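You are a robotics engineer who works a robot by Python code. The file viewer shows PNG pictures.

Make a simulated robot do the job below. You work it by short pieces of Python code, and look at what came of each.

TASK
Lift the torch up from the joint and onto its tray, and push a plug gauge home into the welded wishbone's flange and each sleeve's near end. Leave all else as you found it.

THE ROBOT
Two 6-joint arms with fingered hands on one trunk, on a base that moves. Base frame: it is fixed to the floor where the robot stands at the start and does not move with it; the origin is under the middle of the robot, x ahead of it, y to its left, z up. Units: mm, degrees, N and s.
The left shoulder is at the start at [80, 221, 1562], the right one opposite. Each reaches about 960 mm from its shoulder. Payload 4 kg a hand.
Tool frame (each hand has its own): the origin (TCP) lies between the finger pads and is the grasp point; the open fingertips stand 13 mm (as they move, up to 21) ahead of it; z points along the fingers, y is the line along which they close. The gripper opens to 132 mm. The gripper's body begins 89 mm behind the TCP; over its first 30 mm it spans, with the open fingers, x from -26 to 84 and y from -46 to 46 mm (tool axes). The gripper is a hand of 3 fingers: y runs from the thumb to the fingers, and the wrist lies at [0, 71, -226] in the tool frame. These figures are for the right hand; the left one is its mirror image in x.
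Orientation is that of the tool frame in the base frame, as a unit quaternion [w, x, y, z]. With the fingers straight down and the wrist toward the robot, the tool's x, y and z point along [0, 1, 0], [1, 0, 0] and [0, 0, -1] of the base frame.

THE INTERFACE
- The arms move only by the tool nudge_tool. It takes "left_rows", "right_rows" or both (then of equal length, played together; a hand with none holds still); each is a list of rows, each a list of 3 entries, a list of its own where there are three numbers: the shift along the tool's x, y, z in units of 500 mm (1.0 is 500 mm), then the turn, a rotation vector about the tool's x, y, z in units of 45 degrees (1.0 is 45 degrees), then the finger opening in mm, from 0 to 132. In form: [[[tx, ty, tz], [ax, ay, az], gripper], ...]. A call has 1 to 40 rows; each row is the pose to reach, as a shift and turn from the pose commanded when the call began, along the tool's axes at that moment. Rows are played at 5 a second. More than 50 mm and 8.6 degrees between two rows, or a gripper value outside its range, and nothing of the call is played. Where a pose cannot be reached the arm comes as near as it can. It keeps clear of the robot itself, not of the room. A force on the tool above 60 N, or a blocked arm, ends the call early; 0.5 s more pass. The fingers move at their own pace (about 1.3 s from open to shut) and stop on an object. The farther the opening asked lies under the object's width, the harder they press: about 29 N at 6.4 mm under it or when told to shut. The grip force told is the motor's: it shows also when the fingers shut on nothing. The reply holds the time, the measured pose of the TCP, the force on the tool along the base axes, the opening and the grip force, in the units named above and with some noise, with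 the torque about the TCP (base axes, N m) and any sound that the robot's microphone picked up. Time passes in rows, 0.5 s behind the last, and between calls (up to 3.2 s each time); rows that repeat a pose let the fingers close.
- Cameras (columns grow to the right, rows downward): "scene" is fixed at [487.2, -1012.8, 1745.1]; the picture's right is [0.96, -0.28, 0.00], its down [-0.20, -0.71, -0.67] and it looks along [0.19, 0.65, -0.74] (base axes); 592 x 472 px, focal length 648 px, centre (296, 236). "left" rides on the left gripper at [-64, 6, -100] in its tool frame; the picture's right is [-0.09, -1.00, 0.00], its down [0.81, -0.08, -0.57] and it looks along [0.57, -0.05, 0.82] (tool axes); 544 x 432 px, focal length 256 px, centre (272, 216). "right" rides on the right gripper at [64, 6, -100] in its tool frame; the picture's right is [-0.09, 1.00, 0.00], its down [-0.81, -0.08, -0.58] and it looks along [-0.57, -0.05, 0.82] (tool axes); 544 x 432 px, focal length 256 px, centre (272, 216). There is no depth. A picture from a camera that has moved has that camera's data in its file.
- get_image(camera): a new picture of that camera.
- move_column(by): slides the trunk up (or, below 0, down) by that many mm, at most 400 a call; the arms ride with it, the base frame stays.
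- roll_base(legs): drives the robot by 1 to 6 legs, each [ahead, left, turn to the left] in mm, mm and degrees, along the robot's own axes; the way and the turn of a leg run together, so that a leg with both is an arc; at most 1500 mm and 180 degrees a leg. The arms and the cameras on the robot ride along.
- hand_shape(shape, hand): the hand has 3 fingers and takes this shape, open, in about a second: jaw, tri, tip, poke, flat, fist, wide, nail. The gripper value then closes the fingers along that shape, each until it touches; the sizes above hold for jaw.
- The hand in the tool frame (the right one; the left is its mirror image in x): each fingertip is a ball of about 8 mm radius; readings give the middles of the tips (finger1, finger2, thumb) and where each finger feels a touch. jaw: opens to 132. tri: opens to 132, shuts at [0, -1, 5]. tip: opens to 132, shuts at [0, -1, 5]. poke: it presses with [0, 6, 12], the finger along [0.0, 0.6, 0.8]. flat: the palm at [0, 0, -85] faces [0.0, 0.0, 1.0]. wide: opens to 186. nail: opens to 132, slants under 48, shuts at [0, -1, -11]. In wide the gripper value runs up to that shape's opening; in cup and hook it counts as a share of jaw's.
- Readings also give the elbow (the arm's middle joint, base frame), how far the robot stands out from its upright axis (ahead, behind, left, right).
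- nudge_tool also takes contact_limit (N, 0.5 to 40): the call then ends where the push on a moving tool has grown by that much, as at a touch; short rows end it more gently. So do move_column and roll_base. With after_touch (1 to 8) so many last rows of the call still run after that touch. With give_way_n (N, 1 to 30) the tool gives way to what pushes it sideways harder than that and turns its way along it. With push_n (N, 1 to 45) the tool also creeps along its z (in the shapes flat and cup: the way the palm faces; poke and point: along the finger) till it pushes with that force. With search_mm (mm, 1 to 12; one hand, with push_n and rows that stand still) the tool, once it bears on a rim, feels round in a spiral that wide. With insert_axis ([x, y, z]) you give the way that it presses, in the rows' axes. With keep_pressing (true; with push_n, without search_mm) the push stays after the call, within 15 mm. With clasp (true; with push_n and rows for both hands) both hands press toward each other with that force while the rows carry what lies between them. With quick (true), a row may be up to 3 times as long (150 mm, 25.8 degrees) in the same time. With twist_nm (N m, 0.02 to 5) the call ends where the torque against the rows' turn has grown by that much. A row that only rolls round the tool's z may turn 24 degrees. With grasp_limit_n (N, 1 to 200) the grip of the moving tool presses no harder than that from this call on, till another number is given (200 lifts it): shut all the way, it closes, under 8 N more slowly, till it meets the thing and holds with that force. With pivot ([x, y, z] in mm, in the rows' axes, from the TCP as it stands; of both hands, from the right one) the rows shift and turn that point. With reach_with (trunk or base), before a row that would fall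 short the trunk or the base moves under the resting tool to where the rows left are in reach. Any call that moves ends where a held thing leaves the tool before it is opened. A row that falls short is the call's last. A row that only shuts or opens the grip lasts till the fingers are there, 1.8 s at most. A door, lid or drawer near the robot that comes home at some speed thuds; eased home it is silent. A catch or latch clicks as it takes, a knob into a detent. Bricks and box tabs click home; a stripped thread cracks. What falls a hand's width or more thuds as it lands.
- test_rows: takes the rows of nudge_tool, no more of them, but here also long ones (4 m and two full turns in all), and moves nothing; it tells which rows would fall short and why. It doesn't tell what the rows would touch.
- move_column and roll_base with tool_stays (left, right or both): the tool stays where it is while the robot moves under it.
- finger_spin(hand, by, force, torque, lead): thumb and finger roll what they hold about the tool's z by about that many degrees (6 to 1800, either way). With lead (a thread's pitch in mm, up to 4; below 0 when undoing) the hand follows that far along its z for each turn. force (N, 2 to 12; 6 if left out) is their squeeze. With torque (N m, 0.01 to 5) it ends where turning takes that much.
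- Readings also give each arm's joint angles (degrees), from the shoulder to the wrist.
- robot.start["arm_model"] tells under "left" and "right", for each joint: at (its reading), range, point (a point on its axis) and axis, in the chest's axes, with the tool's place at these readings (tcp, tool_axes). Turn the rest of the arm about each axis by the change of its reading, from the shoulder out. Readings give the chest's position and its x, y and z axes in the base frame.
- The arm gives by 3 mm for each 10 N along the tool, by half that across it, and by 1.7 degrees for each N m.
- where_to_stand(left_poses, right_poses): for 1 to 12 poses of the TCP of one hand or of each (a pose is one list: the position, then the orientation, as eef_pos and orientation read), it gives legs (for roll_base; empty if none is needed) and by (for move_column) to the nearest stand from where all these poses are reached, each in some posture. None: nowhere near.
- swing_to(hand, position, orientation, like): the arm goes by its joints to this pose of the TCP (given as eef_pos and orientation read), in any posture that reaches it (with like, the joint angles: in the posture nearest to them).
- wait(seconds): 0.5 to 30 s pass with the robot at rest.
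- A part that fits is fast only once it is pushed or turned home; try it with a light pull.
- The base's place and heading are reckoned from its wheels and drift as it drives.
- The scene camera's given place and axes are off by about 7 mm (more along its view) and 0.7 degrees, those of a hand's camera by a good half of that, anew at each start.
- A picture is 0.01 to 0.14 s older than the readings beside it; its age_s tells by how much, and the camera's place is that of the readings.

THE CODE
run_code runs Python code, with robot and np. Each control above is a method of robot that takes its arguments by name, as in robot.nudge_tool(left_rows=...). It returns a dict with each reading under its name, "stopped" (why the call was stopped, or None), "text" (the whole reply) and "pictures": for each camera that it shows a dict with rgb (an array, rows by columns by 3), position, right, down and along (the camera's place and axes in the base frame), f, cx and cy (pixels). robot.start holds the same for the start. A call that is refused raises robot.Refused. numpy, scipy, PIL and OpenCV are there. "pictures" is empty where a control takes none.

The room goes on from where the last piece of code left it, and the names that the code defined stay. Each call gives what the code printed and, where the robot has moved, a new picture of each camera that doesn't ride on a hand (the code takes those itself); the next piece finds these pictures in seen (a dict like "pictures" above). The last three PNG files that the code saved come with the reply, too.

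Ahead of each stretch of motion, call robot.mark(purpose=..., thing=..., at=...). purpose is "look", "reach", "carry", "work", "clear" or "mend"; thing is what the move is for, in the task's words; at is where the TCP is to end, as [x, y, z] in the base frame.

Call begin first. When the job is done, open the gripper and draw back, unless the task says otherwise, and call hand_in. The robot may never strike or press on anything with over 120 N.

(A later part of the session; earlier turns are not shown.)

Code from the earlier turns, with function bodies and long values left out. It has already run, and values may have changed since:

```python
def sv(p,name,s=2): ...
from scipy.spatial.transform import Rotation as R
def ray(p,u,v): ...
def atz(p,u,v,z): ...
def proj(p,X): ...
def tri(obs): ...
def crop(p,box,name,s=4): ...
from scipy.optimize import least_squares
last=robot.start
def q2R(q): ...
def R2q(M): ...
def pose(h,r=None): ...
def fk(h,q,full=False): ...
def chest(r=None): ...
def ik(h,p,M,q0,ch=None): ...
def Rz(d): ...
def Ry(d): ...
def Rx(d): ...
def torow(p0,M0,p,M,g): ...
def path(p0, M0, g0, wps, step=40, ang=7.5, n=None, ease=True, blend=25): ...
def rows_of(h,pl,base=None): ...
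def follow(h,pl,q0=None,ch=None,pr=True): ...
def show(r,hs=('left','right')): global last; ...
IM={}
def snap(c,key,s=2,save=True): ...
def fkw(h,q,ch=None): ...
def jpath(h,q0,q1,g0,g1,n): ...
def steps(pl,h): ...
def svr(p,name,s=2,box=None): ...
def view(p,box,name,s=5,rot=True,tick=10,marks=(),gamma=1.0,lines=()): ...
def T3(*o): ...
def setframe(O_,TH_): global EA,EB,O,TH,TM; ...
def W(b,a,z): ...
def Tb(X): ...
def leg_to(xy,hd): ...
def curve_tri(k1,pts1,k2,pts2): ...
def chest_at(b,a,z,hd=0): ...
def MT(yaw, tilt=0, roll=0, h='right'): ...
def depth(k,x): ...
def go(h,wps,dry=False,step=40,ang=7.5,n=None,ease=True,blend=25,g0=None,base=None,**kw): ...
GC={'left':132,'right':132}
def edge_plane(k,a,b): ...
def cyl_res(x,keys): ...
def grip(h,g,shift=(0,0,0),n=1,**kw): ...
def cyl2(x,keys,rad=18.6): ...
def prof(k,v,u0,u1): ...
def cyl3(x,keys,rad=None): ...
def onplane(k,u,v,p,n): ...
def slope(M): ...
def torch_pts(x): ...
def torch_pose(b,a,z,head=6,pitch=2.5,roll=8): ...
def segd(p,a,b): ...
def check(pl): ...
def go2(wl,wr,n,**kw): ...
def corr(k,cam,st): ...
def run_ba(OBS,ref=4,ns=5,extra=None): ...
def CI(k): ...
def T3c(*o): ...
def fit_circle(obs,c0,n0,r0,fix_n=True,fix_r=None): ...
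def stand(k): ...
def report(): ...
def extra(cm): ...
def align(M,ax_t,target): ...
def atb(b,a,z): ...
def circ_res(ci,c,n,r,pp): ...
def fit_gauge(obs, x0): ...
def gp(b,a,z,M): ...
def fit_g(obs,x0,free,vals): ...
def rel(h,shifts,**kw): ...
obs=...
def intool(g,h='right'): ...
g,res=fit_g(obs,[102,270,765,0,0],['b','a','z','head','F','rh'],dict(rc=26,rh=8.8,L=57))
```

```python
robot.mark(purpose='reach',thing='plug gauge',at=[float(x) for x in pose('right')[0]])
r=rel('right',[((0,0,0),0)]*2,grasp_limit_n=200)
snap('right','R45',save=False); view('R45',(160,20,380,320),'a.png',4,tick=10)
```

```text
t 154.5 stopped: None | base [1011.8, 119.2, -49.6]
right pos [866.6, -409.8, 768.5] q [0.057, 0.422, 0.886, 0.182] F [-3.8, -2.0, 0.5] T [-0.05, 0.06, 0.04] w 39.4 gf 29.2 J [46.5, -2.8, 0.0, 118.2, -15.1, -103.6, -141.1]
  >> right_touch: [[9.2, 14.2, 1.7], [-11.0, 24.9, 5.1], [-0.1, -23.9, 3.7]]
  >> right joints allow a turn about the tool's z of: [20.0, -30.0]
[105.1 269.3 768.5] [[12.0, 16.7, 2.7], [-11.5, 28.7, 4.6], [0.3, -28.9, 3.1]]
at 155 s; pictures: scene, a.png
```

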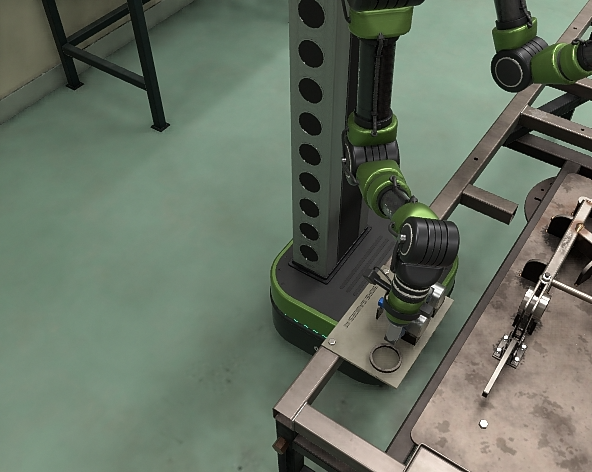

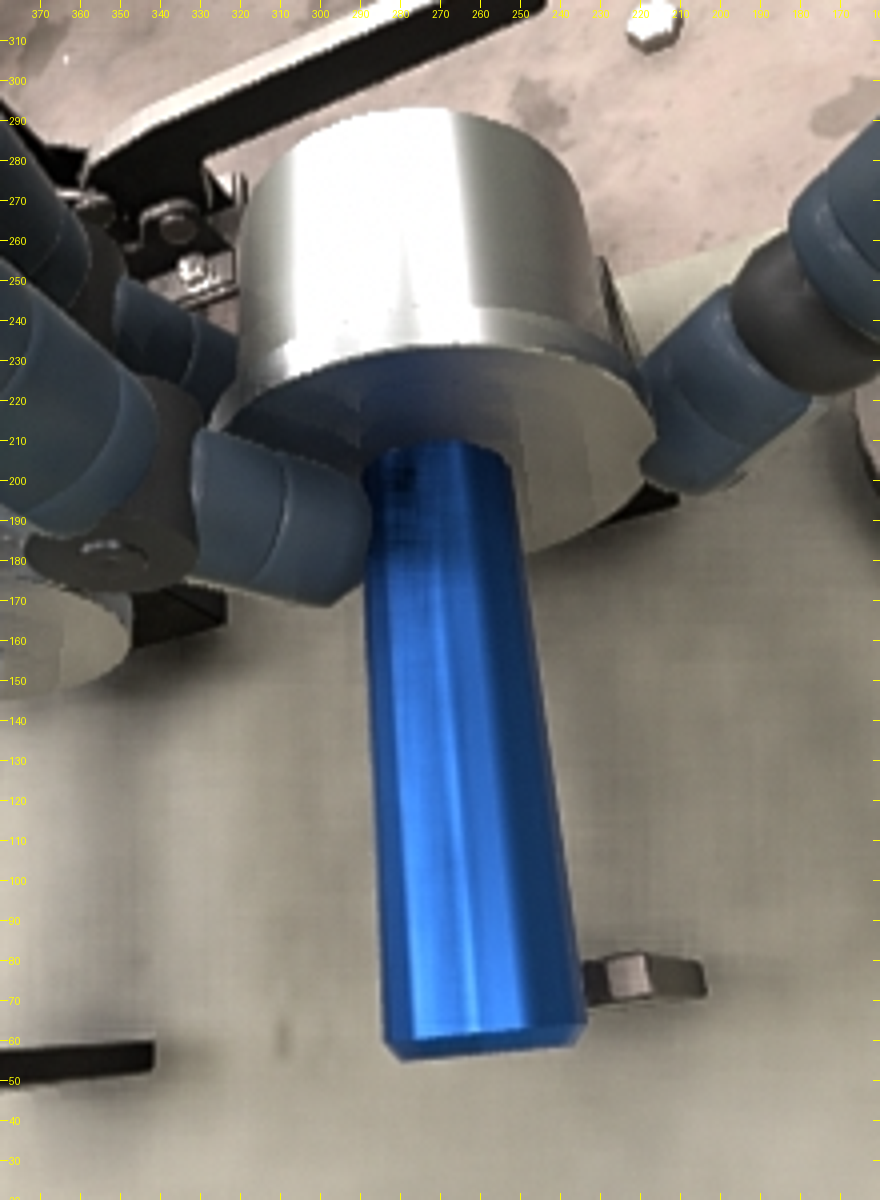

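```python
p,M=pose('right')
tgt=p+np.array([0,0,22])
robot.mark(purpose='carry',thing='plug gauge',at=[float(x) for x in tgt])
r=go('right',[(tgt,M,0)],n=4)
print(last['right_fingertips'])
snap('right','R46',save=False); view('R46',(160,20,380,320),'a.png',4,tick=10)
view(r['pictures']['scene'] if 'scene' in r['pictures'] else snap('scene','S46',save=False),(360,240,480,360),'b.png',6,rot=False)
```

```text
t 156.2 stopped: None | base [1011.8, 119.3, -49.6]
right pos [867.4, -408.5, 789.5] q [0.057, 0.422, 0.886, 0.184] F [0.1, 0.4, -5.5] T [0.0, 0.02, -0.01] w 36.6 gf 28.6 J [46.3, -1.6, 0.0, 120.7, -15.4, -107.4, -142.0]
  >> right_touch: [[10.0, 12.7, 2.9], [-10.4, 21.7, 5.0], [-0.2, -23.4, 2.3]]
  >> right joints allow a turn about the tool's z of: [10.0, -30.0]
  table pos [104.6 270.7 789.5]  aim [105.1 269.3 790.5]
[[12.0, 16.7, 2.7], [-12.2, 26.1, 4.5], [0.0, -26.1, 2.0]]
at 156 s; pictures: scene, a.png, b.png
```

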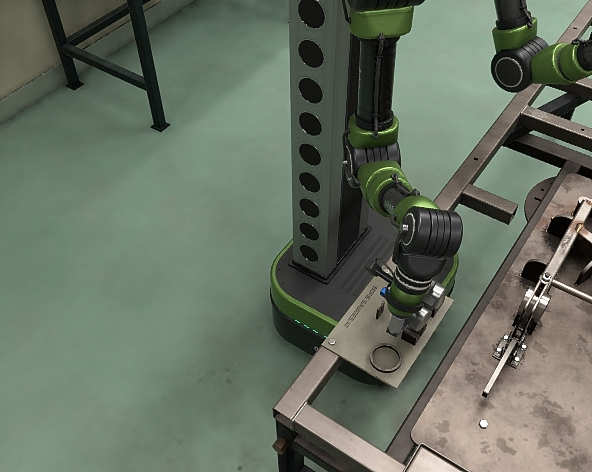

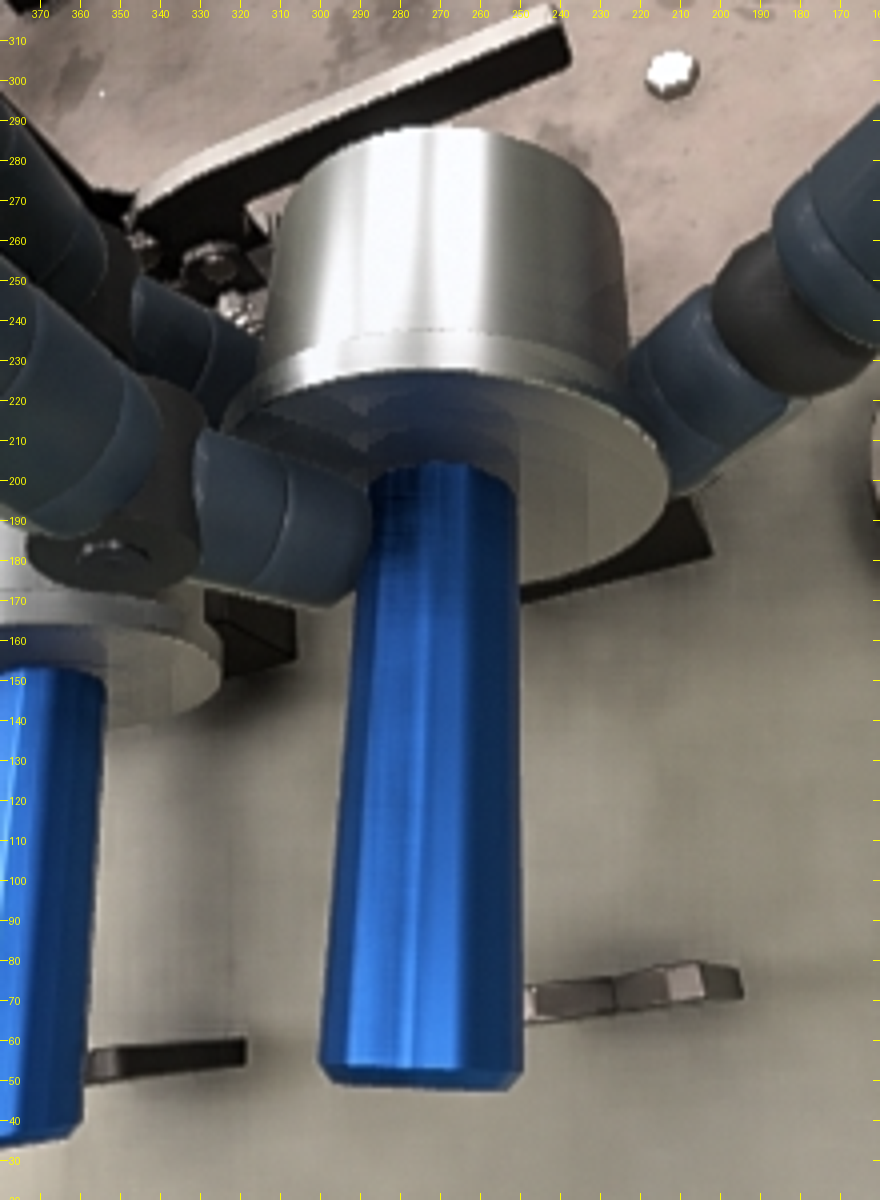

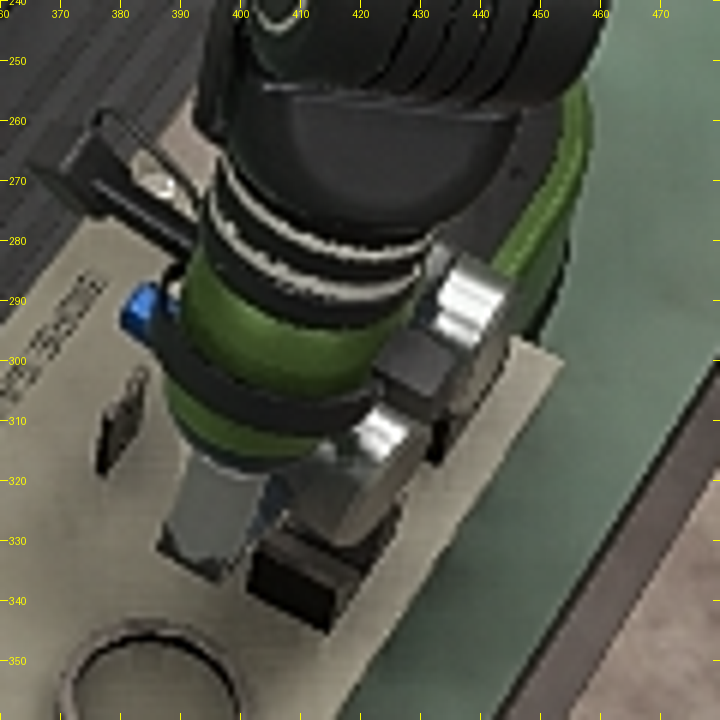

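```python
from scipy import ndimage as ndi
def refine(k,pts,nrm,half=2.5):
    a=IM[k]['rgb'].astype(float); out=[]
    for (u,v),n in zip(pts,nrm):
        n=np.array(n,float); n/=np.linalg.norm(n); t=np.array([-n[1],n[0]])
        s=np.arange(-half-1,half+1.01,.1); pr=0
        for o in (-1,0,1):
            P=np.array([u,v])+np.outer(s,n)+o*t
            pr=pr+np.stack([ndi.map_coordinates(a[...,c],[P[:,1]-.5,P[:,0]-.5],order=1) for c in range(3)],1)
        gr=np.linalg.norm(pr[20:]-pr[:-20],axis=1); gr=ndi.gaussian_filter1d(gr,3); i=gr.argmax()
        out.append((np.array([u,v])+n*s[i+10],gr[i]/3))
    return out
view('R46',(200,150,340,300),'a.png',7,tick=10)
view('R46',(230,35,320,170),'b.png',7,tick=10)
```

```text
at 156 s; pictures: a.png, b.png
```

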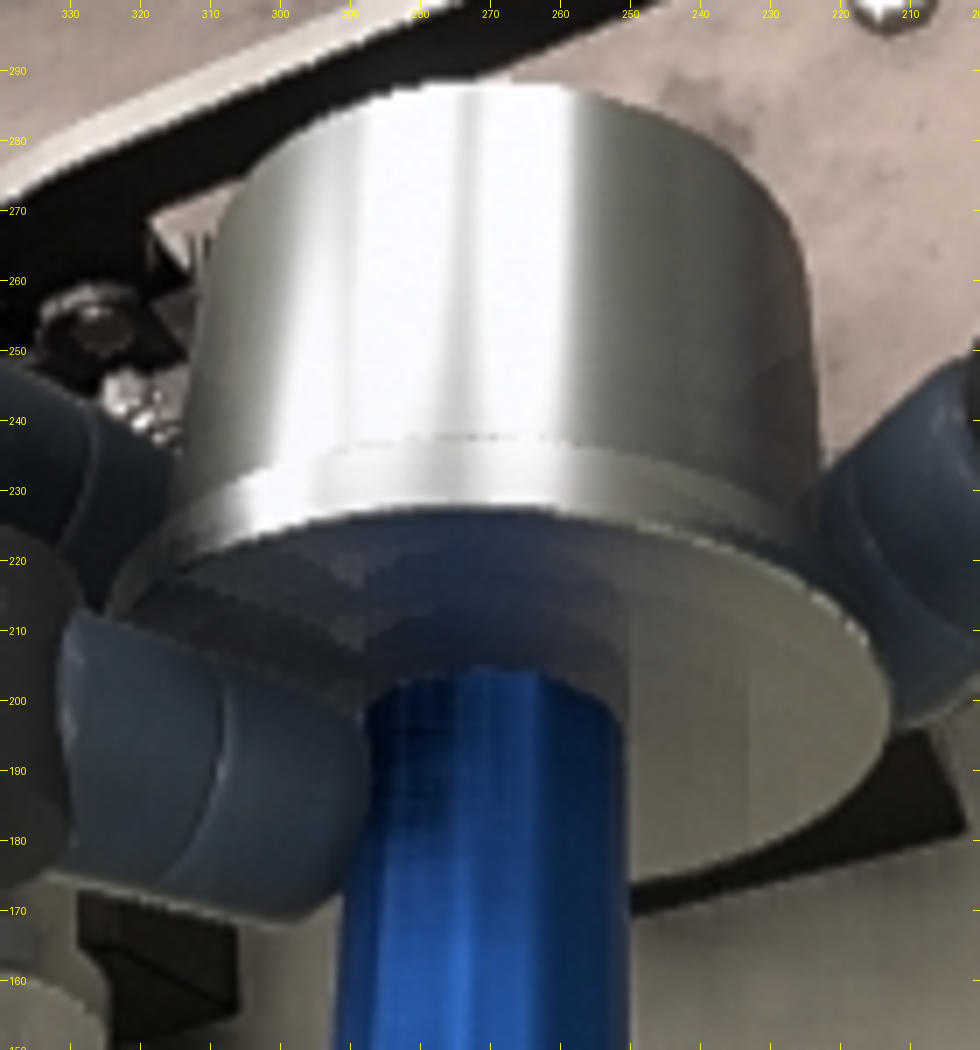

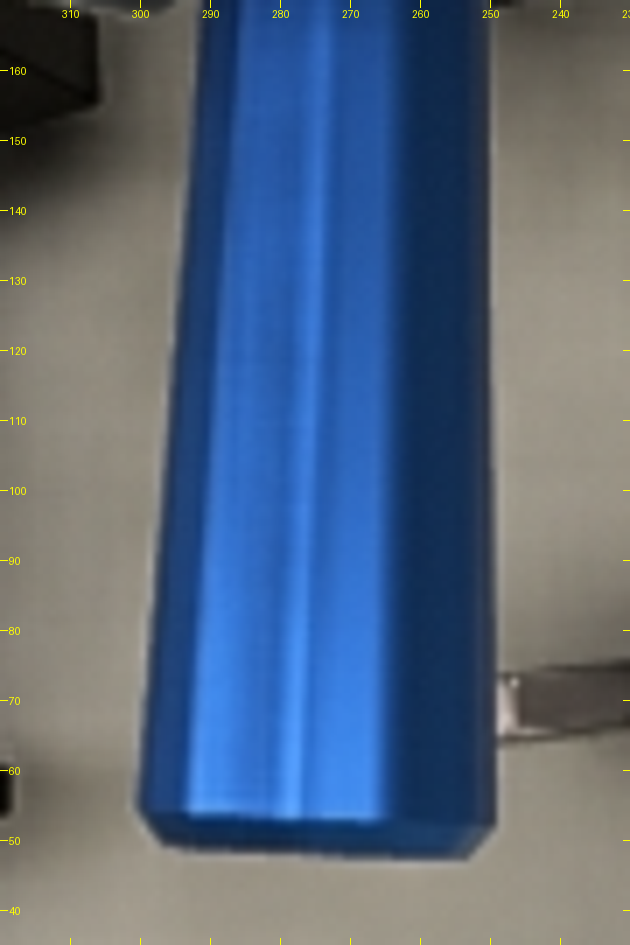

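```python
def mkobs(k,spec,half=1.5):
    out=[]
    for kind,pp in spec:
        P=np.array([p[:2] for p in pp],float); N=[p[2:] for p in pp]
        rf=refine(k,P,N,half); out.append((k,kind,[tuple(x) for x,g in rf if g>8]))
    return out
spec=[('collar',[(270,227.7,0,1),(285,227,.15,1),(300,224.3,.25,1),(310,220.5,.45,1),(255,226.5,-.1,1),(240,223,-.3,1),(225,216,-.6,1),(215,207,-1,.6),(213,197,1,.1),(218,187,1,1),(230,179,.5,1),(245,174.5,.2,1)]),
('hs',[(291.3,165,1,0),(293.3,140,1,0),(295.4,115,1,0),(297.8,90,1,0),(299.8,65,1,0),(250.6,190,1,0),(250,160,1,0),(249.9,135,1,0),(249.6,110,1,0),(249.2,85,1,0),(249.1,58,1,0)]),
('front',[(275,288.3,0,1),(285,286.5,.3,1),(295,282.5,.5,1),(303,277,.8,1),(263,288.2,-.05,1),(250,285.5,-.3,1),(240,281,-.6,1),(231,273,-1,.8)]),
('ps',[(311.6,254,1,0),(313,245,1,0),(224.5,256,1,0),(223.7,246,1,0),(223,238,1,0)])]
obs=mkobs('R46',spec)
for fr in (['b','a','z','head','pitch','F','rh'],['b','a','z','head','pitch','F'],['b','a','z','head','pitch','F','rh','rp']):
    g,res=fit_g(obs,[100,270,785,-8,0],fr,dict(rc=26,rh=8.8,L=57)); print(g,res,intool(g))
```

```text
{'b': 98.68, 'a': 273.59, 'z': 788.53, 'head': -7.38, 'pitch': 4.26, 'rc': 26.0, 'rh': 8.91, 'L': 57.0, 'rp': 23.45, 'F': 36.96} [ 0.4  0.   0.2 -0.3  0.7 -0.6 -0.6 -0.1 -0.4 -0.2 -0.   0.1  0.  -0.
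  0.   0.   0.   0.2  0.  -0.1  0.  -0.1 -0.2 -0.3 -0.2 -0.2 -0.2  0.2
  0.4  0.2  0.2  0.  -0.5 -0.1 -0.2 -0.2] (array([5.8, 2.2, 2.3]), array([-1. , -0.1, -0. ]))
{'b': 98.57, 'a': 273.55, 'z': 788.69, 'head': -7.35, 'pitch': 4.29, 'rc': 26.0, 'rh': 8.8, 'L': 57.0, 'rp': 23.45, 'F': 36.9} [ 0.4  0.   0.2 -0.3  0.8 -0.6 -0.6 -0.  -0.3 -0.1  0.1  0.2  0.2  0.2
  0.3  0.3  0.3  0.5  0.2  0.1  0.2  0.1 -0.  -0.3 -0.2 -0.2 -0.1  0.1
  0.4  0.2  0.2 -0.1 -0.6 -0.2 -0.2 -0.3] (array([5.9, 2.2, 2.1]), array([-1. , -0.1, -0. ]))
{'b': 98.27, 'a': 273.35, 'z': 789.34, 'head': -7.56, 'pitch': 3.8, 'rc': 26.0, 'rh': 8.87, 'L': 57.0, 'rp': 23.13, 'F': 36.64} [ 0.2 -0.1  0.2 -0.2  0.6 -0.7 -0.5  0.3  0.1  0.  -0.1 -0.1 -0.  -0.1
  0.   0.   0.   0.2  0.  -0.1  0.1 -0.  -0.2 -0.3 -0.2 -0.2 -0.2  0.1
  0.4  0.2  0.1  0.2 -0.4  0.1  0.1  0.1] (array([6.3, 2.3, 1.5]), array([-1. , -0.1, -0. ]))
at 156 s; pictures: none, as the robot has not moved
```

```python
def intool(g,h='right',k=None):
    p,M=pose(h); c=W(g['b'],g['a'],g['z']); d=TM@Rz(g['head'])@Ry(g['pitch'])@[1,0,0]
    return M.T@(c-p),M.T@d
np.set_printoptions(precision=2,suppress=True)
g,res=fit_g(obs,[100,270,785,-8,0],['b','a','z','head','pitch','F','rh'],dict(rc=26,rh=8.8,L=57))
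ct,dt=intool(g); print(ct,dt*100)
AX=TM@Rz(-0.65)@np.array([1.,0,0])
p0,M0=pose('right')
Mi=align(M0,dt,AX)
def gq(b,a,z,M): return W(b,a,z)-M@ct
from scipy.spatial.transform import Slerp
def mix(A,B,t): return Slerp([0,1],R.from_matrix([A,B]))(t).as_matrix()
wps=[(gq(150,300,815,mix(M0,Mi,.4)),mix(M0,Mi,.4),0),(gq(168,400,812,Mi),Mi,0),(gq(178,472,775,Mi),Mi,0),(gq(184,488.5,703.5,Mi),Mi,0)]
pl=go('right',wps,dry=True,step=28)
q=np.array(last['right_joint angles'])
for p,M,_ in pl:
    q,e=ik('right',p,M,q); print(Tb(p),q,round(e,2))
print(robot.test_rows(right_rows=rows_of('right',pl))['text'])
print(TM.T@Mi)
```

```text
[5.82 2.21 2.28] [-99.12 -12.91  -3.01]
rows 13 worst 1.5295320660342158e-12 q [   6.6    -9.42    0.    113.97  -17.84  -98.93 -105.96]
[115.73 276.5  795.28] [  44.44   -0.31    0.    120.33  -15.52 -108.5  -141.07] 0.0
[137.85 288.25 806.71] [  40.9     1.42    0.    120.49  -15.67 -110.4  -139.11] 0.0
[154.1  305.29 813.99] [  37.38    1.95    0.    121.24  -15.82 -111.68 -137.01] 0.0
[161.86 329.96 815.26] [  33.58    0.66    0.    122.99  -16.01 -112.23 -134.41] 0.0
[166.77 357.18 814.52] [  29.43   -1.11    0.    124.84  -16.28 -112.49 -131.41] 0.0
[171.58 384.23 813.  ] [  25.06   -2.69    0.    126.26  -16.6  -112.56 -128.16] 0.0
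[175.73 410.04 806.31] [  20.61   -4.22    0.    126.62  -17.13 -112.1  -124.23] 0.0
[179.22 434.65 794.49] [  16.18   -5.66    0.    125.91  -17.75 -111.19 -119.66] 0.0
[182.52 457.63 780.81] [  11.96   -6.84    0.    124.61  -18.19 -109.97 -115.09] 0.0
[185.31 472.36 760.63] [   9.23   -7.9     0.    122.07  -18.22 -107.32 -111.43] 0.0
[187.62 479.5  734.48] [   7.88   -8.81    0.    118.42  -18.   -103.36 -108.73] 0.0
[189.31 484.15 714.33] [   7.01   -9.27    0.    115.42  -17.88 -100.33 -106.84] 0.0
[190.1  486.32 704.92] [   6.6    -9.42    0.    113.97  -17.84  -98.93 -105.96] 0.0
every row is in reach
right fingertips at the last pose, as now bent (base frame): [[1091.0, -319.0, 709.0], [1116.0, -328.0, 711.0], [1072.0, -357.0, 694.0]]
[[-0.99 -0.12 -0.03]
 [-0.12  0.92  0.37]
 [-0.02  0.37 -0.93]]
at 156 s; pictures: scene
```

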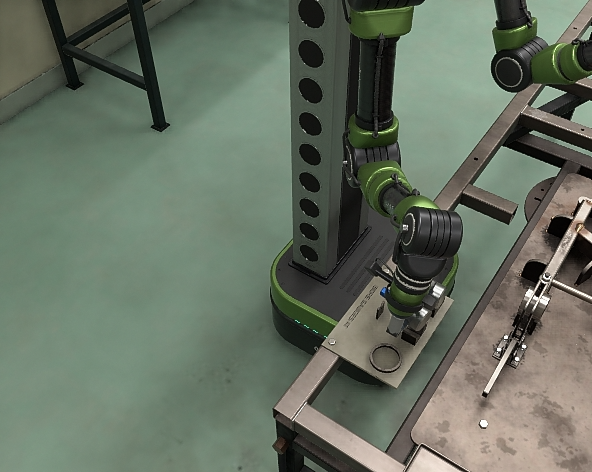

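```python
robot.mark(purpose='carry',thing='plug gauge',at=[float(x) for x in wps[-1][0]])
r=go('right',wps,step=26)
print(last['right_fingertips'])
snap('right','R47',save=False); snap('left','L47',save=False); snap('scene','S47',save=False)
view('R47',(130,20,420,380),'a.png',3,tick=20)
view('L47',(110,170,250,290),'b.png',7)
view('S47',(450,220,592,370),'c.png',6,rot=False)
```

```text
t 159.6 stopped: None | base [1011.8, 119.3, -49.6]
right pos [1089.2, -338.6, 705.7] q [0.08, 0.366, 0.911, 0.171] F [-0.1, 0.0, -5.9] T [0.01, 0.02, -0.03] w 36.2 gf 28.5 J [6.3, -9.6, 0.0, 114.3, -17.9, -99.1, -105.4]
  >> right_touch: [[10.3, 12.5, 3.5], [-11.4, 21.6, 5.7], [0.3, -22.6, 1.8]]
  >> right joints allow a turn about the tool's z of: [20.0, -60.0]
  table pos [191.72 486.31 705.7 ]  aim [190.1  486.32 704.92]
[[11.4, 16.6, 3.8], [-11.2, 25.9, 5.2], [0.0, -26.1, 2.0]]
at 160 s; pictures: scene, a.png, b.png, c.png
```

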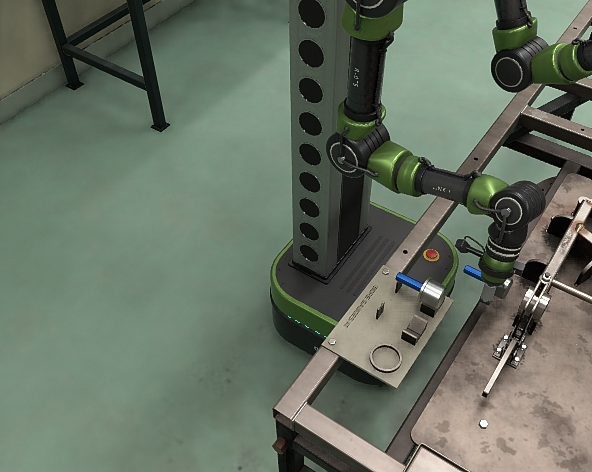

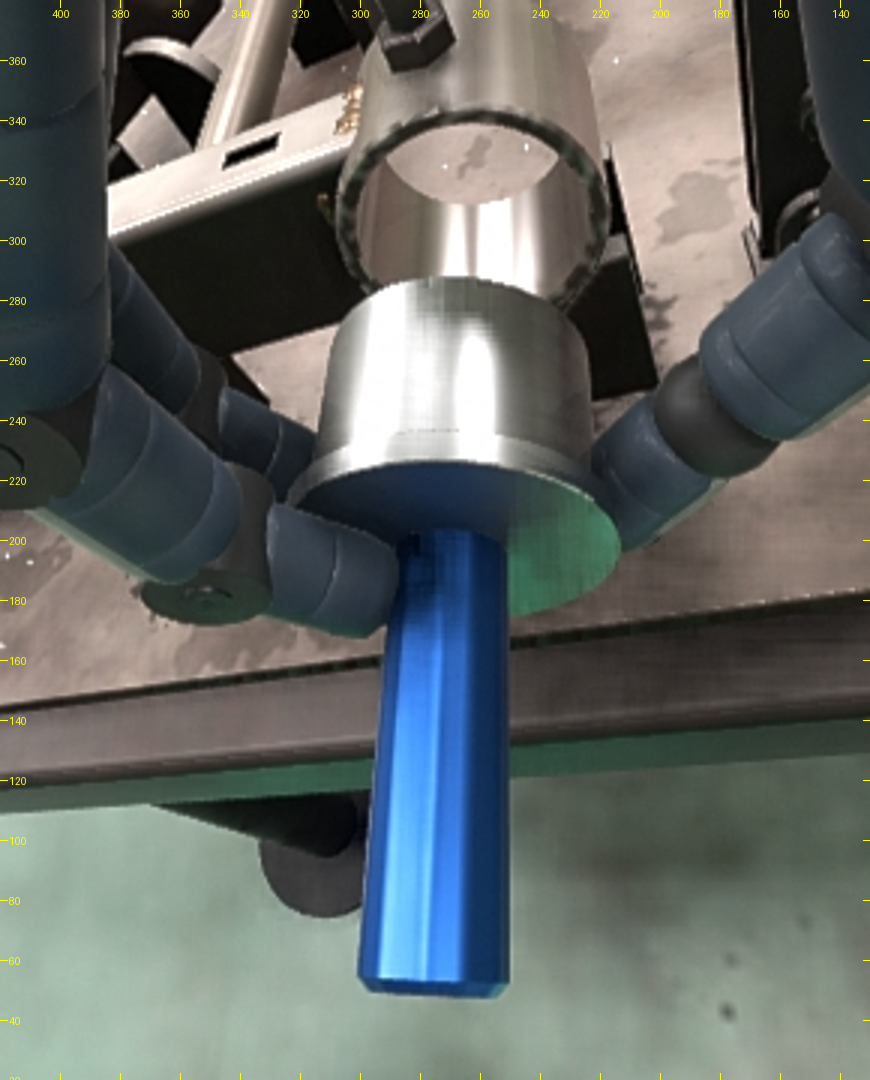

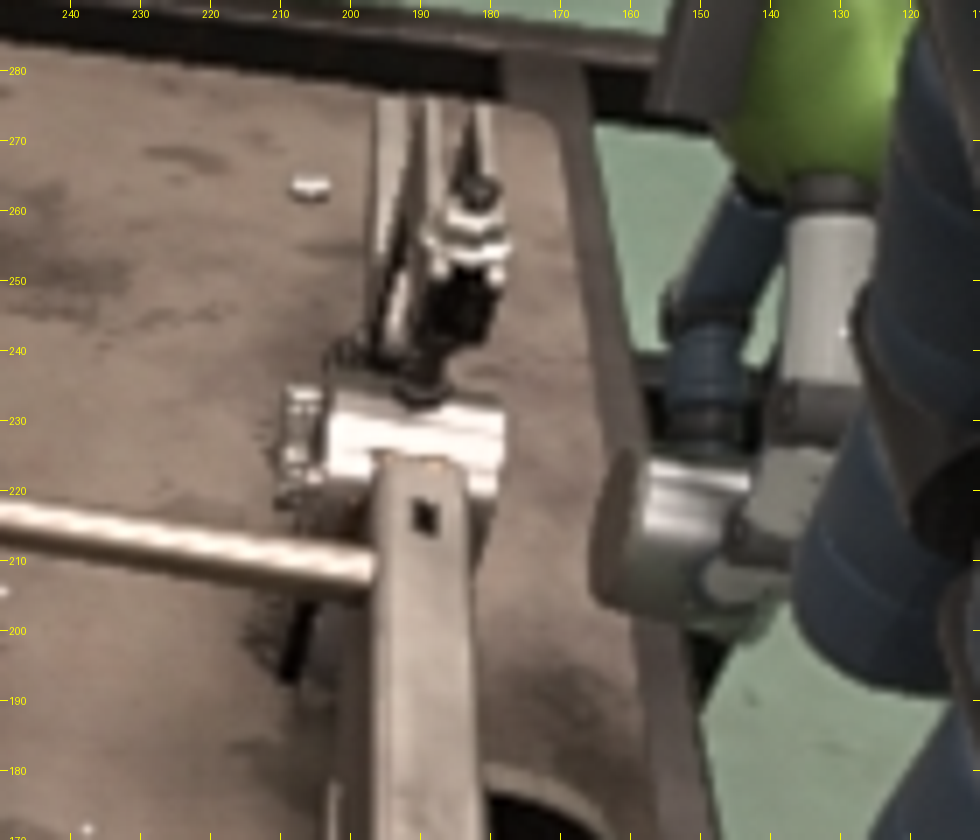

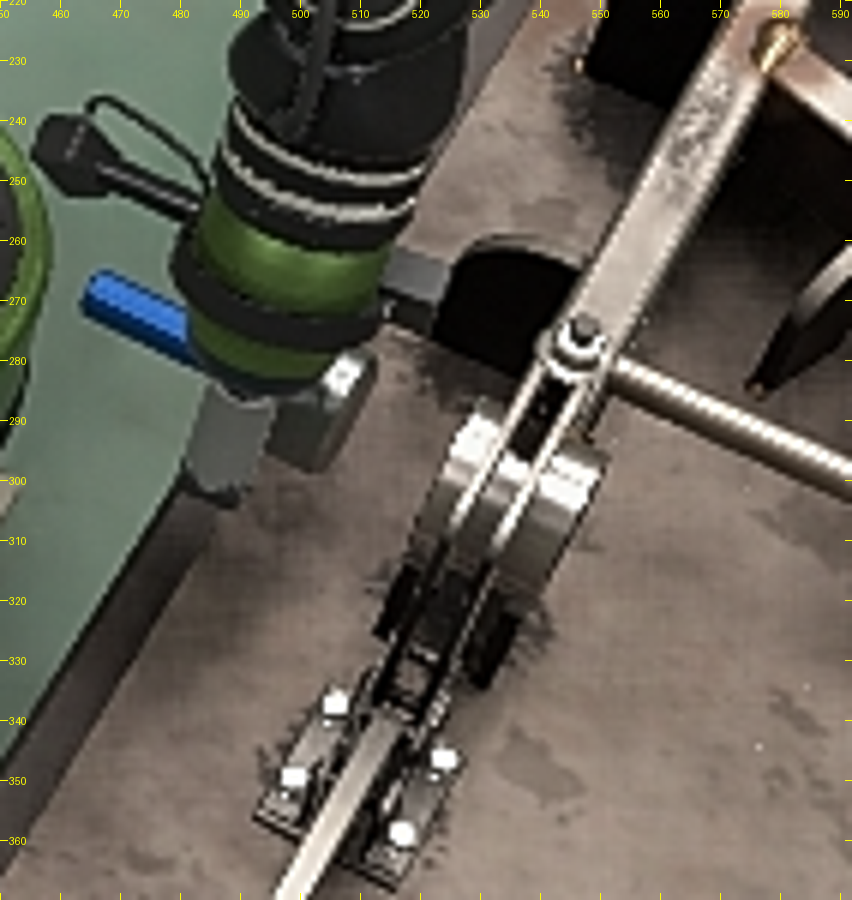

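```python
view('R47',(205,265,325,385),'a.png',8,tick=10,gamma=0.7)
view('L47',(110,240,200,340),'b.png',8,gamma=.7)
view('R47',(200,150,340,300),'c.png',6,tick=10)
```

```text
at 160 s; pictures: a.png, b.png, c.png
```

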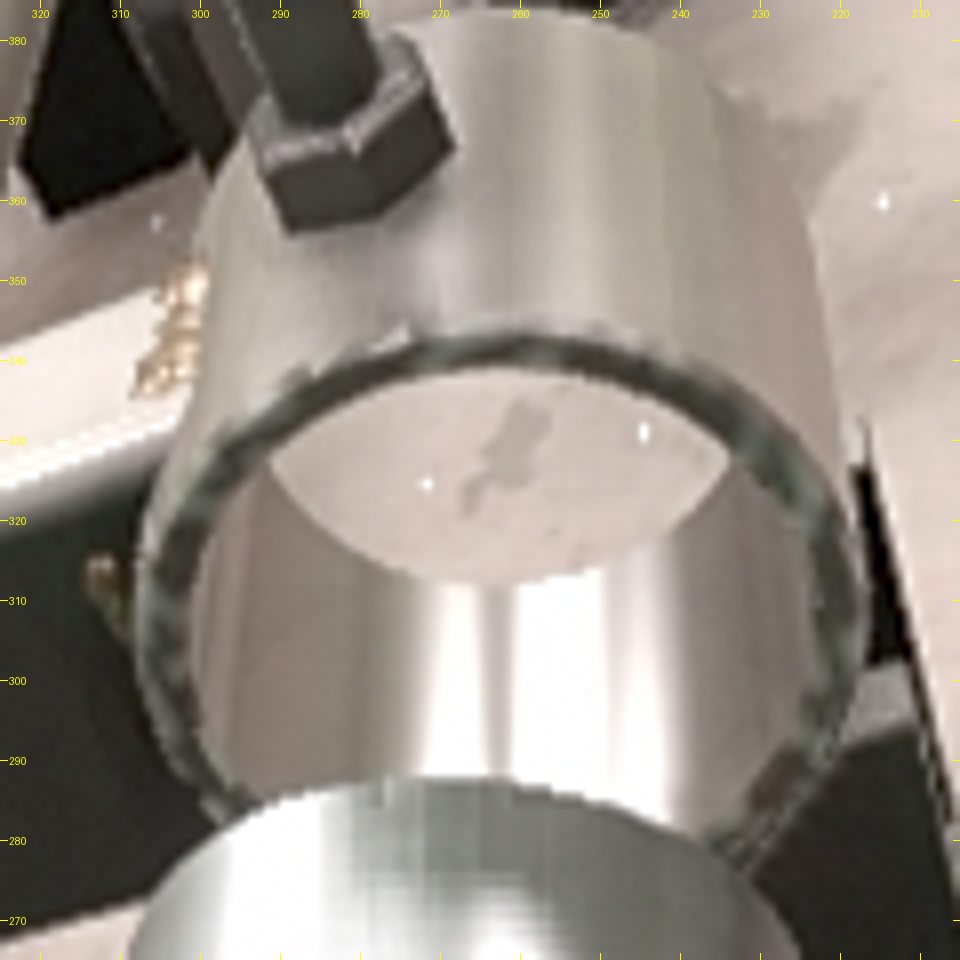

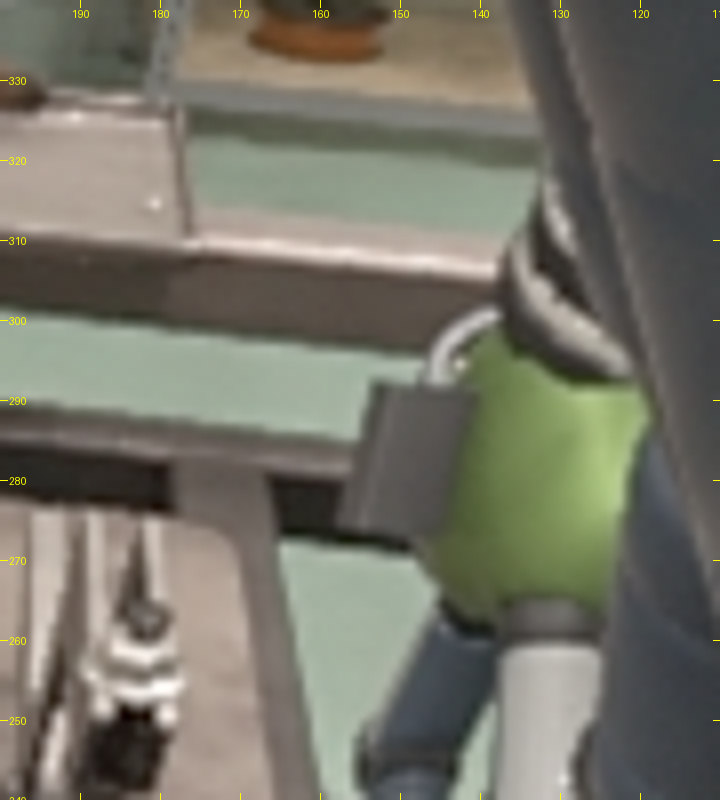

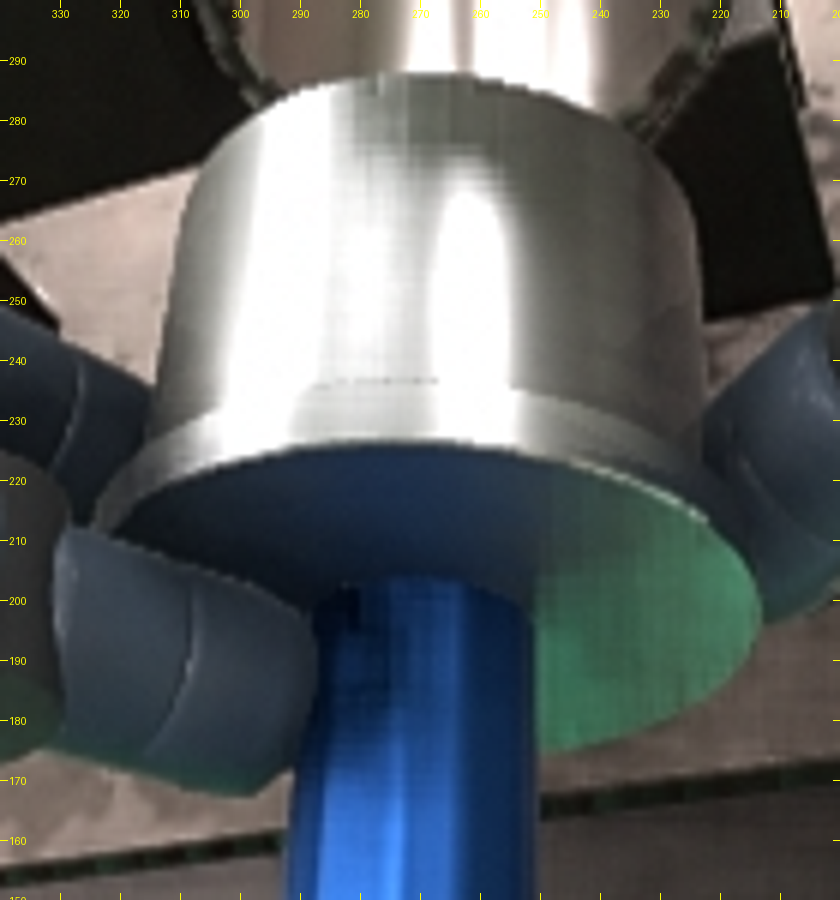

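```python
def auto_g(k,g,free=('b','a','z','head','pitch'),it=2):
    # reuse the hand-picked search lines (the gauge sits at nearly the same place in the picture)
    o=mkobs(k,spec,2.0)
    return fit_g(o,[g[x] for x in ('b','a','z','head','pitch')],list(free),dict(rc=26,rh=8.9,L=57,F=36.96))
g47,res=auto_g('R47',dict(b=186,a=488,z=704,head=-.6,pitch=0)); print(g47,res,intool(g47))
def rad_ref(k,pp,c,half=1.5):
    P=np.array(pp,float); return [tuple(x) for x,gg in refine(k,P,P-np.array(c,float),half) if gg>8]
mi=rad_ref('R47',[(262,339.3),(275,337),(285,332.5),(295,324),(300,315),(301.3,305),(299.5,295),(295,287.5),(250,338),(240,333.5),(230,324.5),(225,316),(223.3,308),(224.5,297),(230,287)],(262,305),1.0)
fi=rad_ref('R47',[(288,323),(280,316),(270,312.5),(262,312),(252,313),(243,317),(236,324)],(262,345),1.0)
mo=rad_ref('R47',[(262,343.3),(285,337),(297,329),(305,318),(245,341),(230,331),(220,319),(307,300),(302,288),(217,306)],(262,305),1.0)
def fit_s(k,mi,fi,x0,free,vals={}):
    names=['b','a','z','head','pitch','ri','Ls']; base=dict(zip(names,list(x0)+[23.5,47])); base.update(vals)
    def f(v):
        P=dict(base); P.update(zip(free,v)); c=W(P['b'],P['a'],P['z']); d=TM@Rz(P['head'])@Ry(P['pitch'])@[1,0,0]; ci=CI(k)
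        return circ_res(ci,c,d,P['ri'],mi)+(circ_res(ci,c+d*P['Ls'],d,P['ri'],fi) if fi else [])
    s=least_squares(f,[base[k_]+1e-3 for k_ in free],diff_step=1e-4,x_scale=1.); base.update(zip(free,s.x))
    return {k_:round(float(v),2) for k_,v in base.items()},np.round(s.fun,1)
for fr,v in ((['b','a','z','Ls'],{}),(['b','a','z','head','pitch','Ls'],{}),(['b','a','z','Ls'],{'ri':24})):
    print(fit_s('R47',mi,fi,[256,488,703.5,-.65,0],fr,v))
def circ(c,d,r,n=48):
    e1=np.cross(d,[0,0,1]); e1/=np.linalg.norm(e1); e2=np.cross(d,e1); return [c+r*(np.cos(t)*e1+np.sin(t)*e2) for t in np.linspace(0,2*np.pi,n)]
s47,_=fit_s('R47',mi,fi,[256,488,703.5,-.65,0],['b','a','z','Ls'])
print(fit_circle({'R47':mo},[256,488,703.5],[1,-.011,0],26))
def ovl(k,box,name,s,g,sl,rot=True):
    c=W(g['b'],g['a'],g['z']); d=TM@Rz(g['head'])@Ry(g['pitch'])@[1,0,0]; m=W(sl['b'],sl['a'],sl['z']); ds=TM@Rz(sl['head'])@Ry(sl['pitch'])@[1,0,0]
    p=dict(CI(k)); p['rgb']=IM[k]['rgb']
    view(p,box,name,s,rot=rot,lines=[circ(c,d,26),circ(c+d*37,d,23.45),circ(m,ds,26.5),circ(m+ds*sl['Ls'],ds,26.5),circ(c-d*57,d,8.8)])
ovl('L47',(120,185,220,255),'a.png',10,g47,s47)
ovl('S47',(455,255,560,330),'b.png',10,g47,s47,rot=False)
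```

```text
{'b': 187.43, 'a': 488.0, 'z': 702.17, 'head': -1.68, 'pitch': -0.49, 'rc': 26.0, 'rh': 8.9, 'L': 57.0, 'rp': 23.45, 'F': 36.96} [ 0.2 -0.1  0.  -0.3 -0.   0.8 -1.   0.1 -0.3 -0.   0.4  0.3  0.2 -0.2
  0.5  0.4 -0.   0.2  0.   0.1  0.2  0.2  0.2  1.3 -0.4 -0.6 -0.5  0.2
  0.6  0.3 -0.2 -0.  -0.1  0.2  0.1  0.4] (array([4.14, 0.73, 4.  ]), array([-0.99, -0.14, -0.04]))
({'b': 257.31, 'a': 482.79, 'z': 706.57, 'head': -0.65, 'pitch': 0.0, 'ri': 23.5, 'Ls': 41.36}, array([-0.2, -0.1,  0.1,  0.1,  0.2,  0.4, -0.1, -0.7,  0.3, -0.1,  0.3,
       -0.9,  0.2,  0.1,  0.6, -0.3, -0.1,  0.3,  0.2,  0.6, -1.2,  0.4]))
({'b': 257.28, 'a': 482.74, 'z': 706.63, 'head': -0.59, 'pitch': -0.33, 'ri': 23.5, 'Ls': 40.93}, array([-0.2, -0.1,  0.1,  0. ,  0.2,  0.4, -0.1, -0.7,  0.3, -0.1,  0.3,
       -0.8,  0.3,  0.1,  0.5, -0.1, -0. ,  0.3,  0.2,  0.5, -1.3,  0.3]))
({'b': 260.04, 'a': 483.51, 'z': 704.58, 'head': -0.65, 'pitch': 0.0, 'ri': 24.0, 'Ls': 42.24}, array([-0.2, -0.1,  0.1,  0.1,  0.2,  0.4, -0.1, -0.7,  0.3, -0.1,  0.3,
       -0.9,  0.2,  0.1,  0.6, -0.3, -0.1,  0.3,  0.2,  0.6, -1.2,  0.4]))
(array([254.15, 482.35, 707.38,  26.82,   0.  ,   0.  ,   0.  ]), np.float64(0.62))
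at 160 s; pictures: a.png, b.png
```

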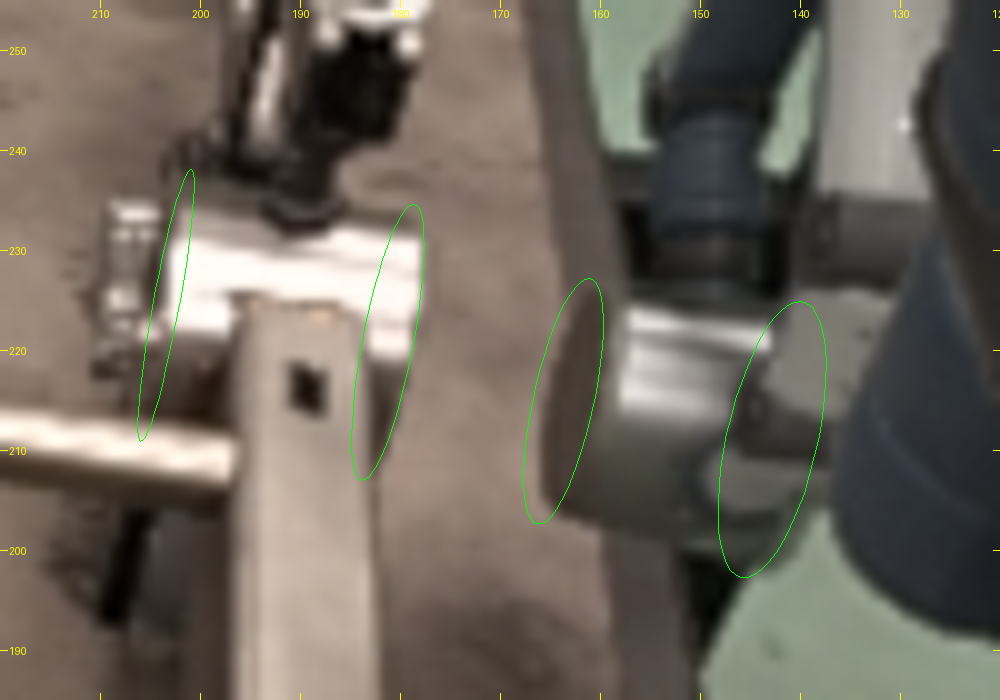

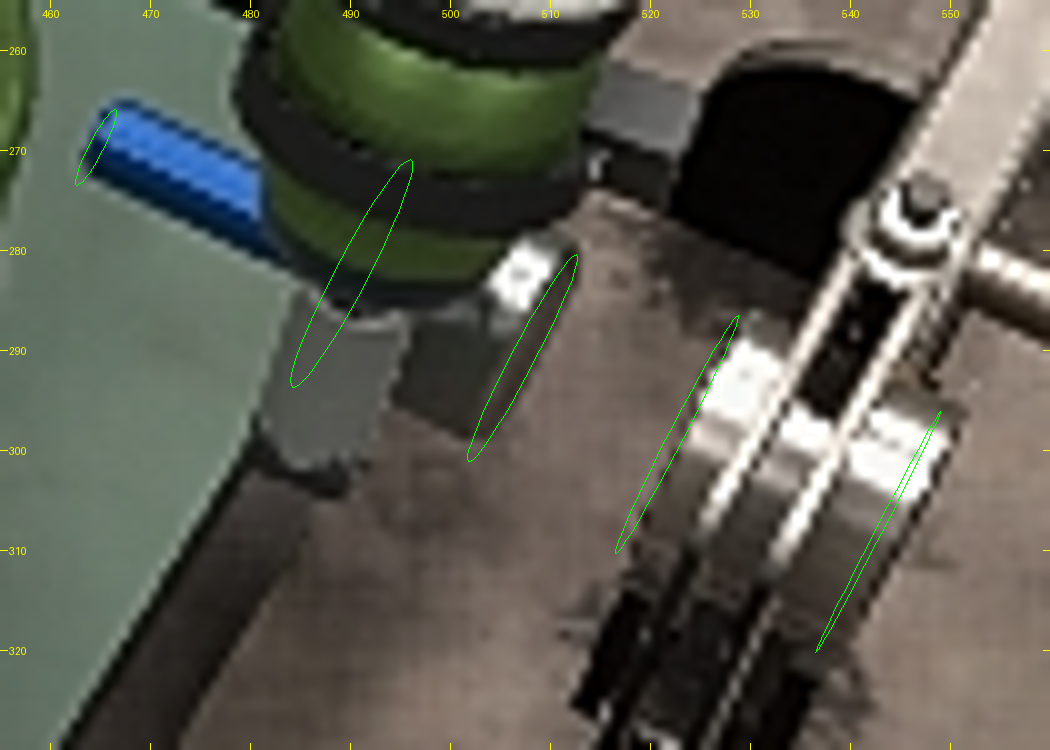

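```python
def avg(c,key,n=6):
    ps=[robot.get_image(camera=c)['pictures'][c] for _ in range(n)]
    p=dict(ps[-1]); p['rgb']=np.mean([x['rgb'].astype(float) for x in ps],0).round().astype(np.uint8)
    for f in ('position','right','down','along'):
        p[f]=np.mean([np.array(x[f],float) for x in ps],0)
    print(c,'pos spread',np.std([x['position'] for x in ps],0),'axis spread',np.std([x['along'] for x in ps],0)*57.3)
    IM[key]=p; return p
avg('left','L48'); avg('scene','S48'); avg('right','R48')
view('L48',(135,190,215,245),'a.png',14,gamma=.7,tick=5)
view('S48',(485,270,560,330),'b.png',14,rot=False,gamma=.7,tick=5)
print(IM['R47']['position'],IM['R48']['position'])
```

```text
left pos spread [0. 0. 0.] axis spread [0. 0. 0.]
scene pos spread [0. 0. 0.] axis spread [0. 0. 0.]
right pos spread [0. 0. 0.] axis spread [0. 0. 0.]
[1021.1 -316.1  799.3] [1021.1 -316.1  799.3]
at 160 s; pictures: a.png, b.png
```

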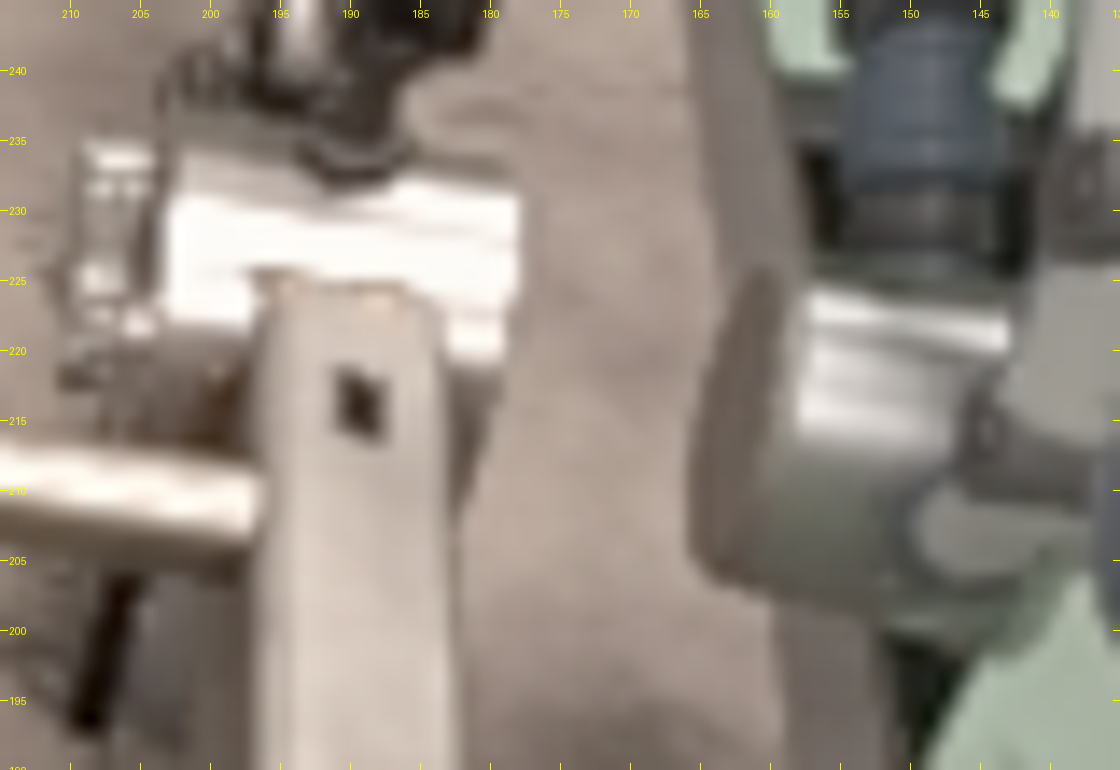

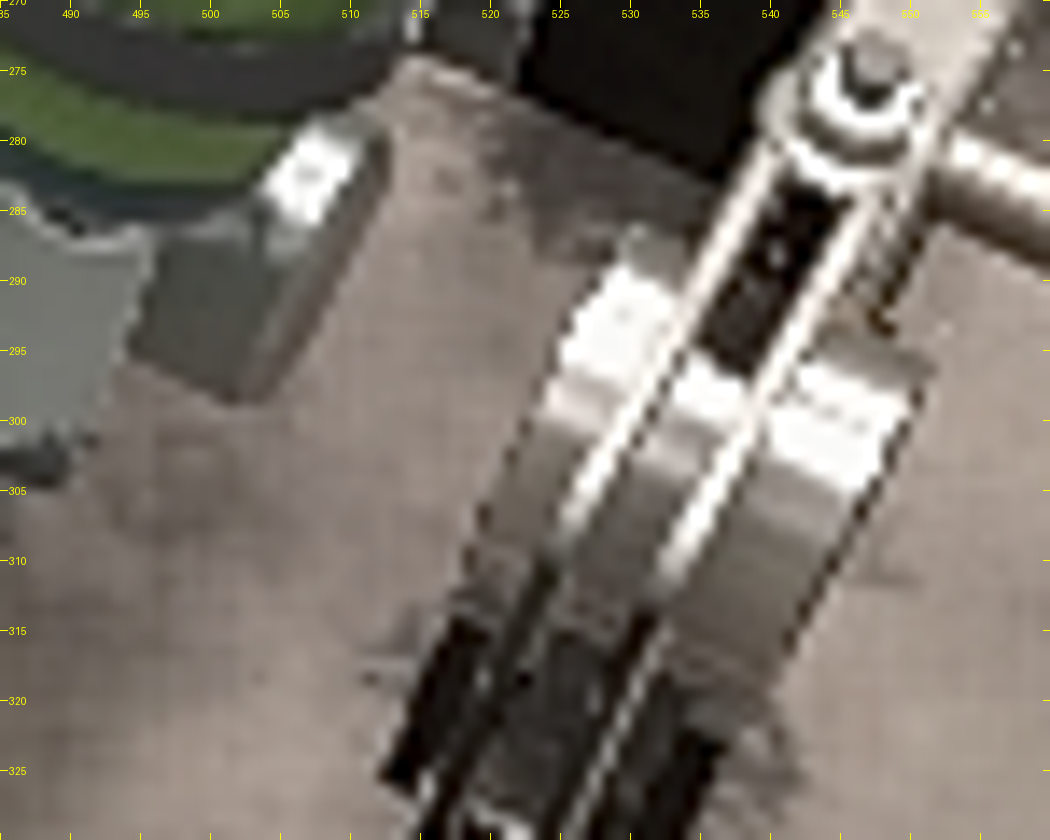

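```python
p,M=pose('right')
for (u,v) in [(157.5,274),(153.5,292),(146,272.5)]:
    o,d=ray(CI('L48'),u,v)
    for y in (0,10,20):
        t=(y-(o-p)@M[:,1])/(d@M[:,1]); X=o+t*d; print((u,v),y,M.T@(X-p),Tb(X))
view('R48',(130,330,330,432),'a.png',5,gamma=.6)
for k in IM: print(k,end=' ')
```

```text
(157.5, 274) 0 [ -46.95    0.   -105.89] [240.78 452.43 805.  ]
(157.5, 274) 10 [ -50.42   10.   -106.61] [243.11 461.77 809.45]
(157.5, 274) 20 [ -53.89   20.   -107.34] [245.45 471.12 813.9 ]
(153.5, 292) 0 [ -47.11    0.   -135.76] [241.63 441.39 832.75]
(153.5, 292) 10 [ -50.58   10.   -135.85] [243.95 450.97 836.61]
(153.5, 292) 20 [ -54.05   20.   -135.93] [246.27 460.55 840.46]
(146, 272.5) 0 [ -27.32   -0.   -105.2 ] [221.27 450.47 803.96]
(146, 272.5) 10 [ -31.21   10.   -105.94] [224.02 459.85 808.43]
(146, 272.5) 20 [ -35.11   20.   -106.68] [226.78 469.24 812.9 ]
L1 R1 S0 L2 R2 S2 L3 R3 L4 R4 R5 L5 R6 R7 R8 L8 R9 L9 S9 R10 R11 R12 R13 R14 L14 L15 R15 R16 L16 R17 L17 S17 R18 L18 S18 R19 L19 S19 R20 L20 R21 L21 R22 L22 R23 L23 R24 L24 R25 L25 S25 R26 S26 R27 R28 R29 R30 L30 R31 L31 R32 L32 R33 L33 R34 R35 S35 R36 R37 S37 R38 R39 S39 R40 R41 R42 R43 R44 L44 S44 R45 R46 S46 R47 L47 S47 L48 S48 R48
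at 160 s; pictures: a.png
```

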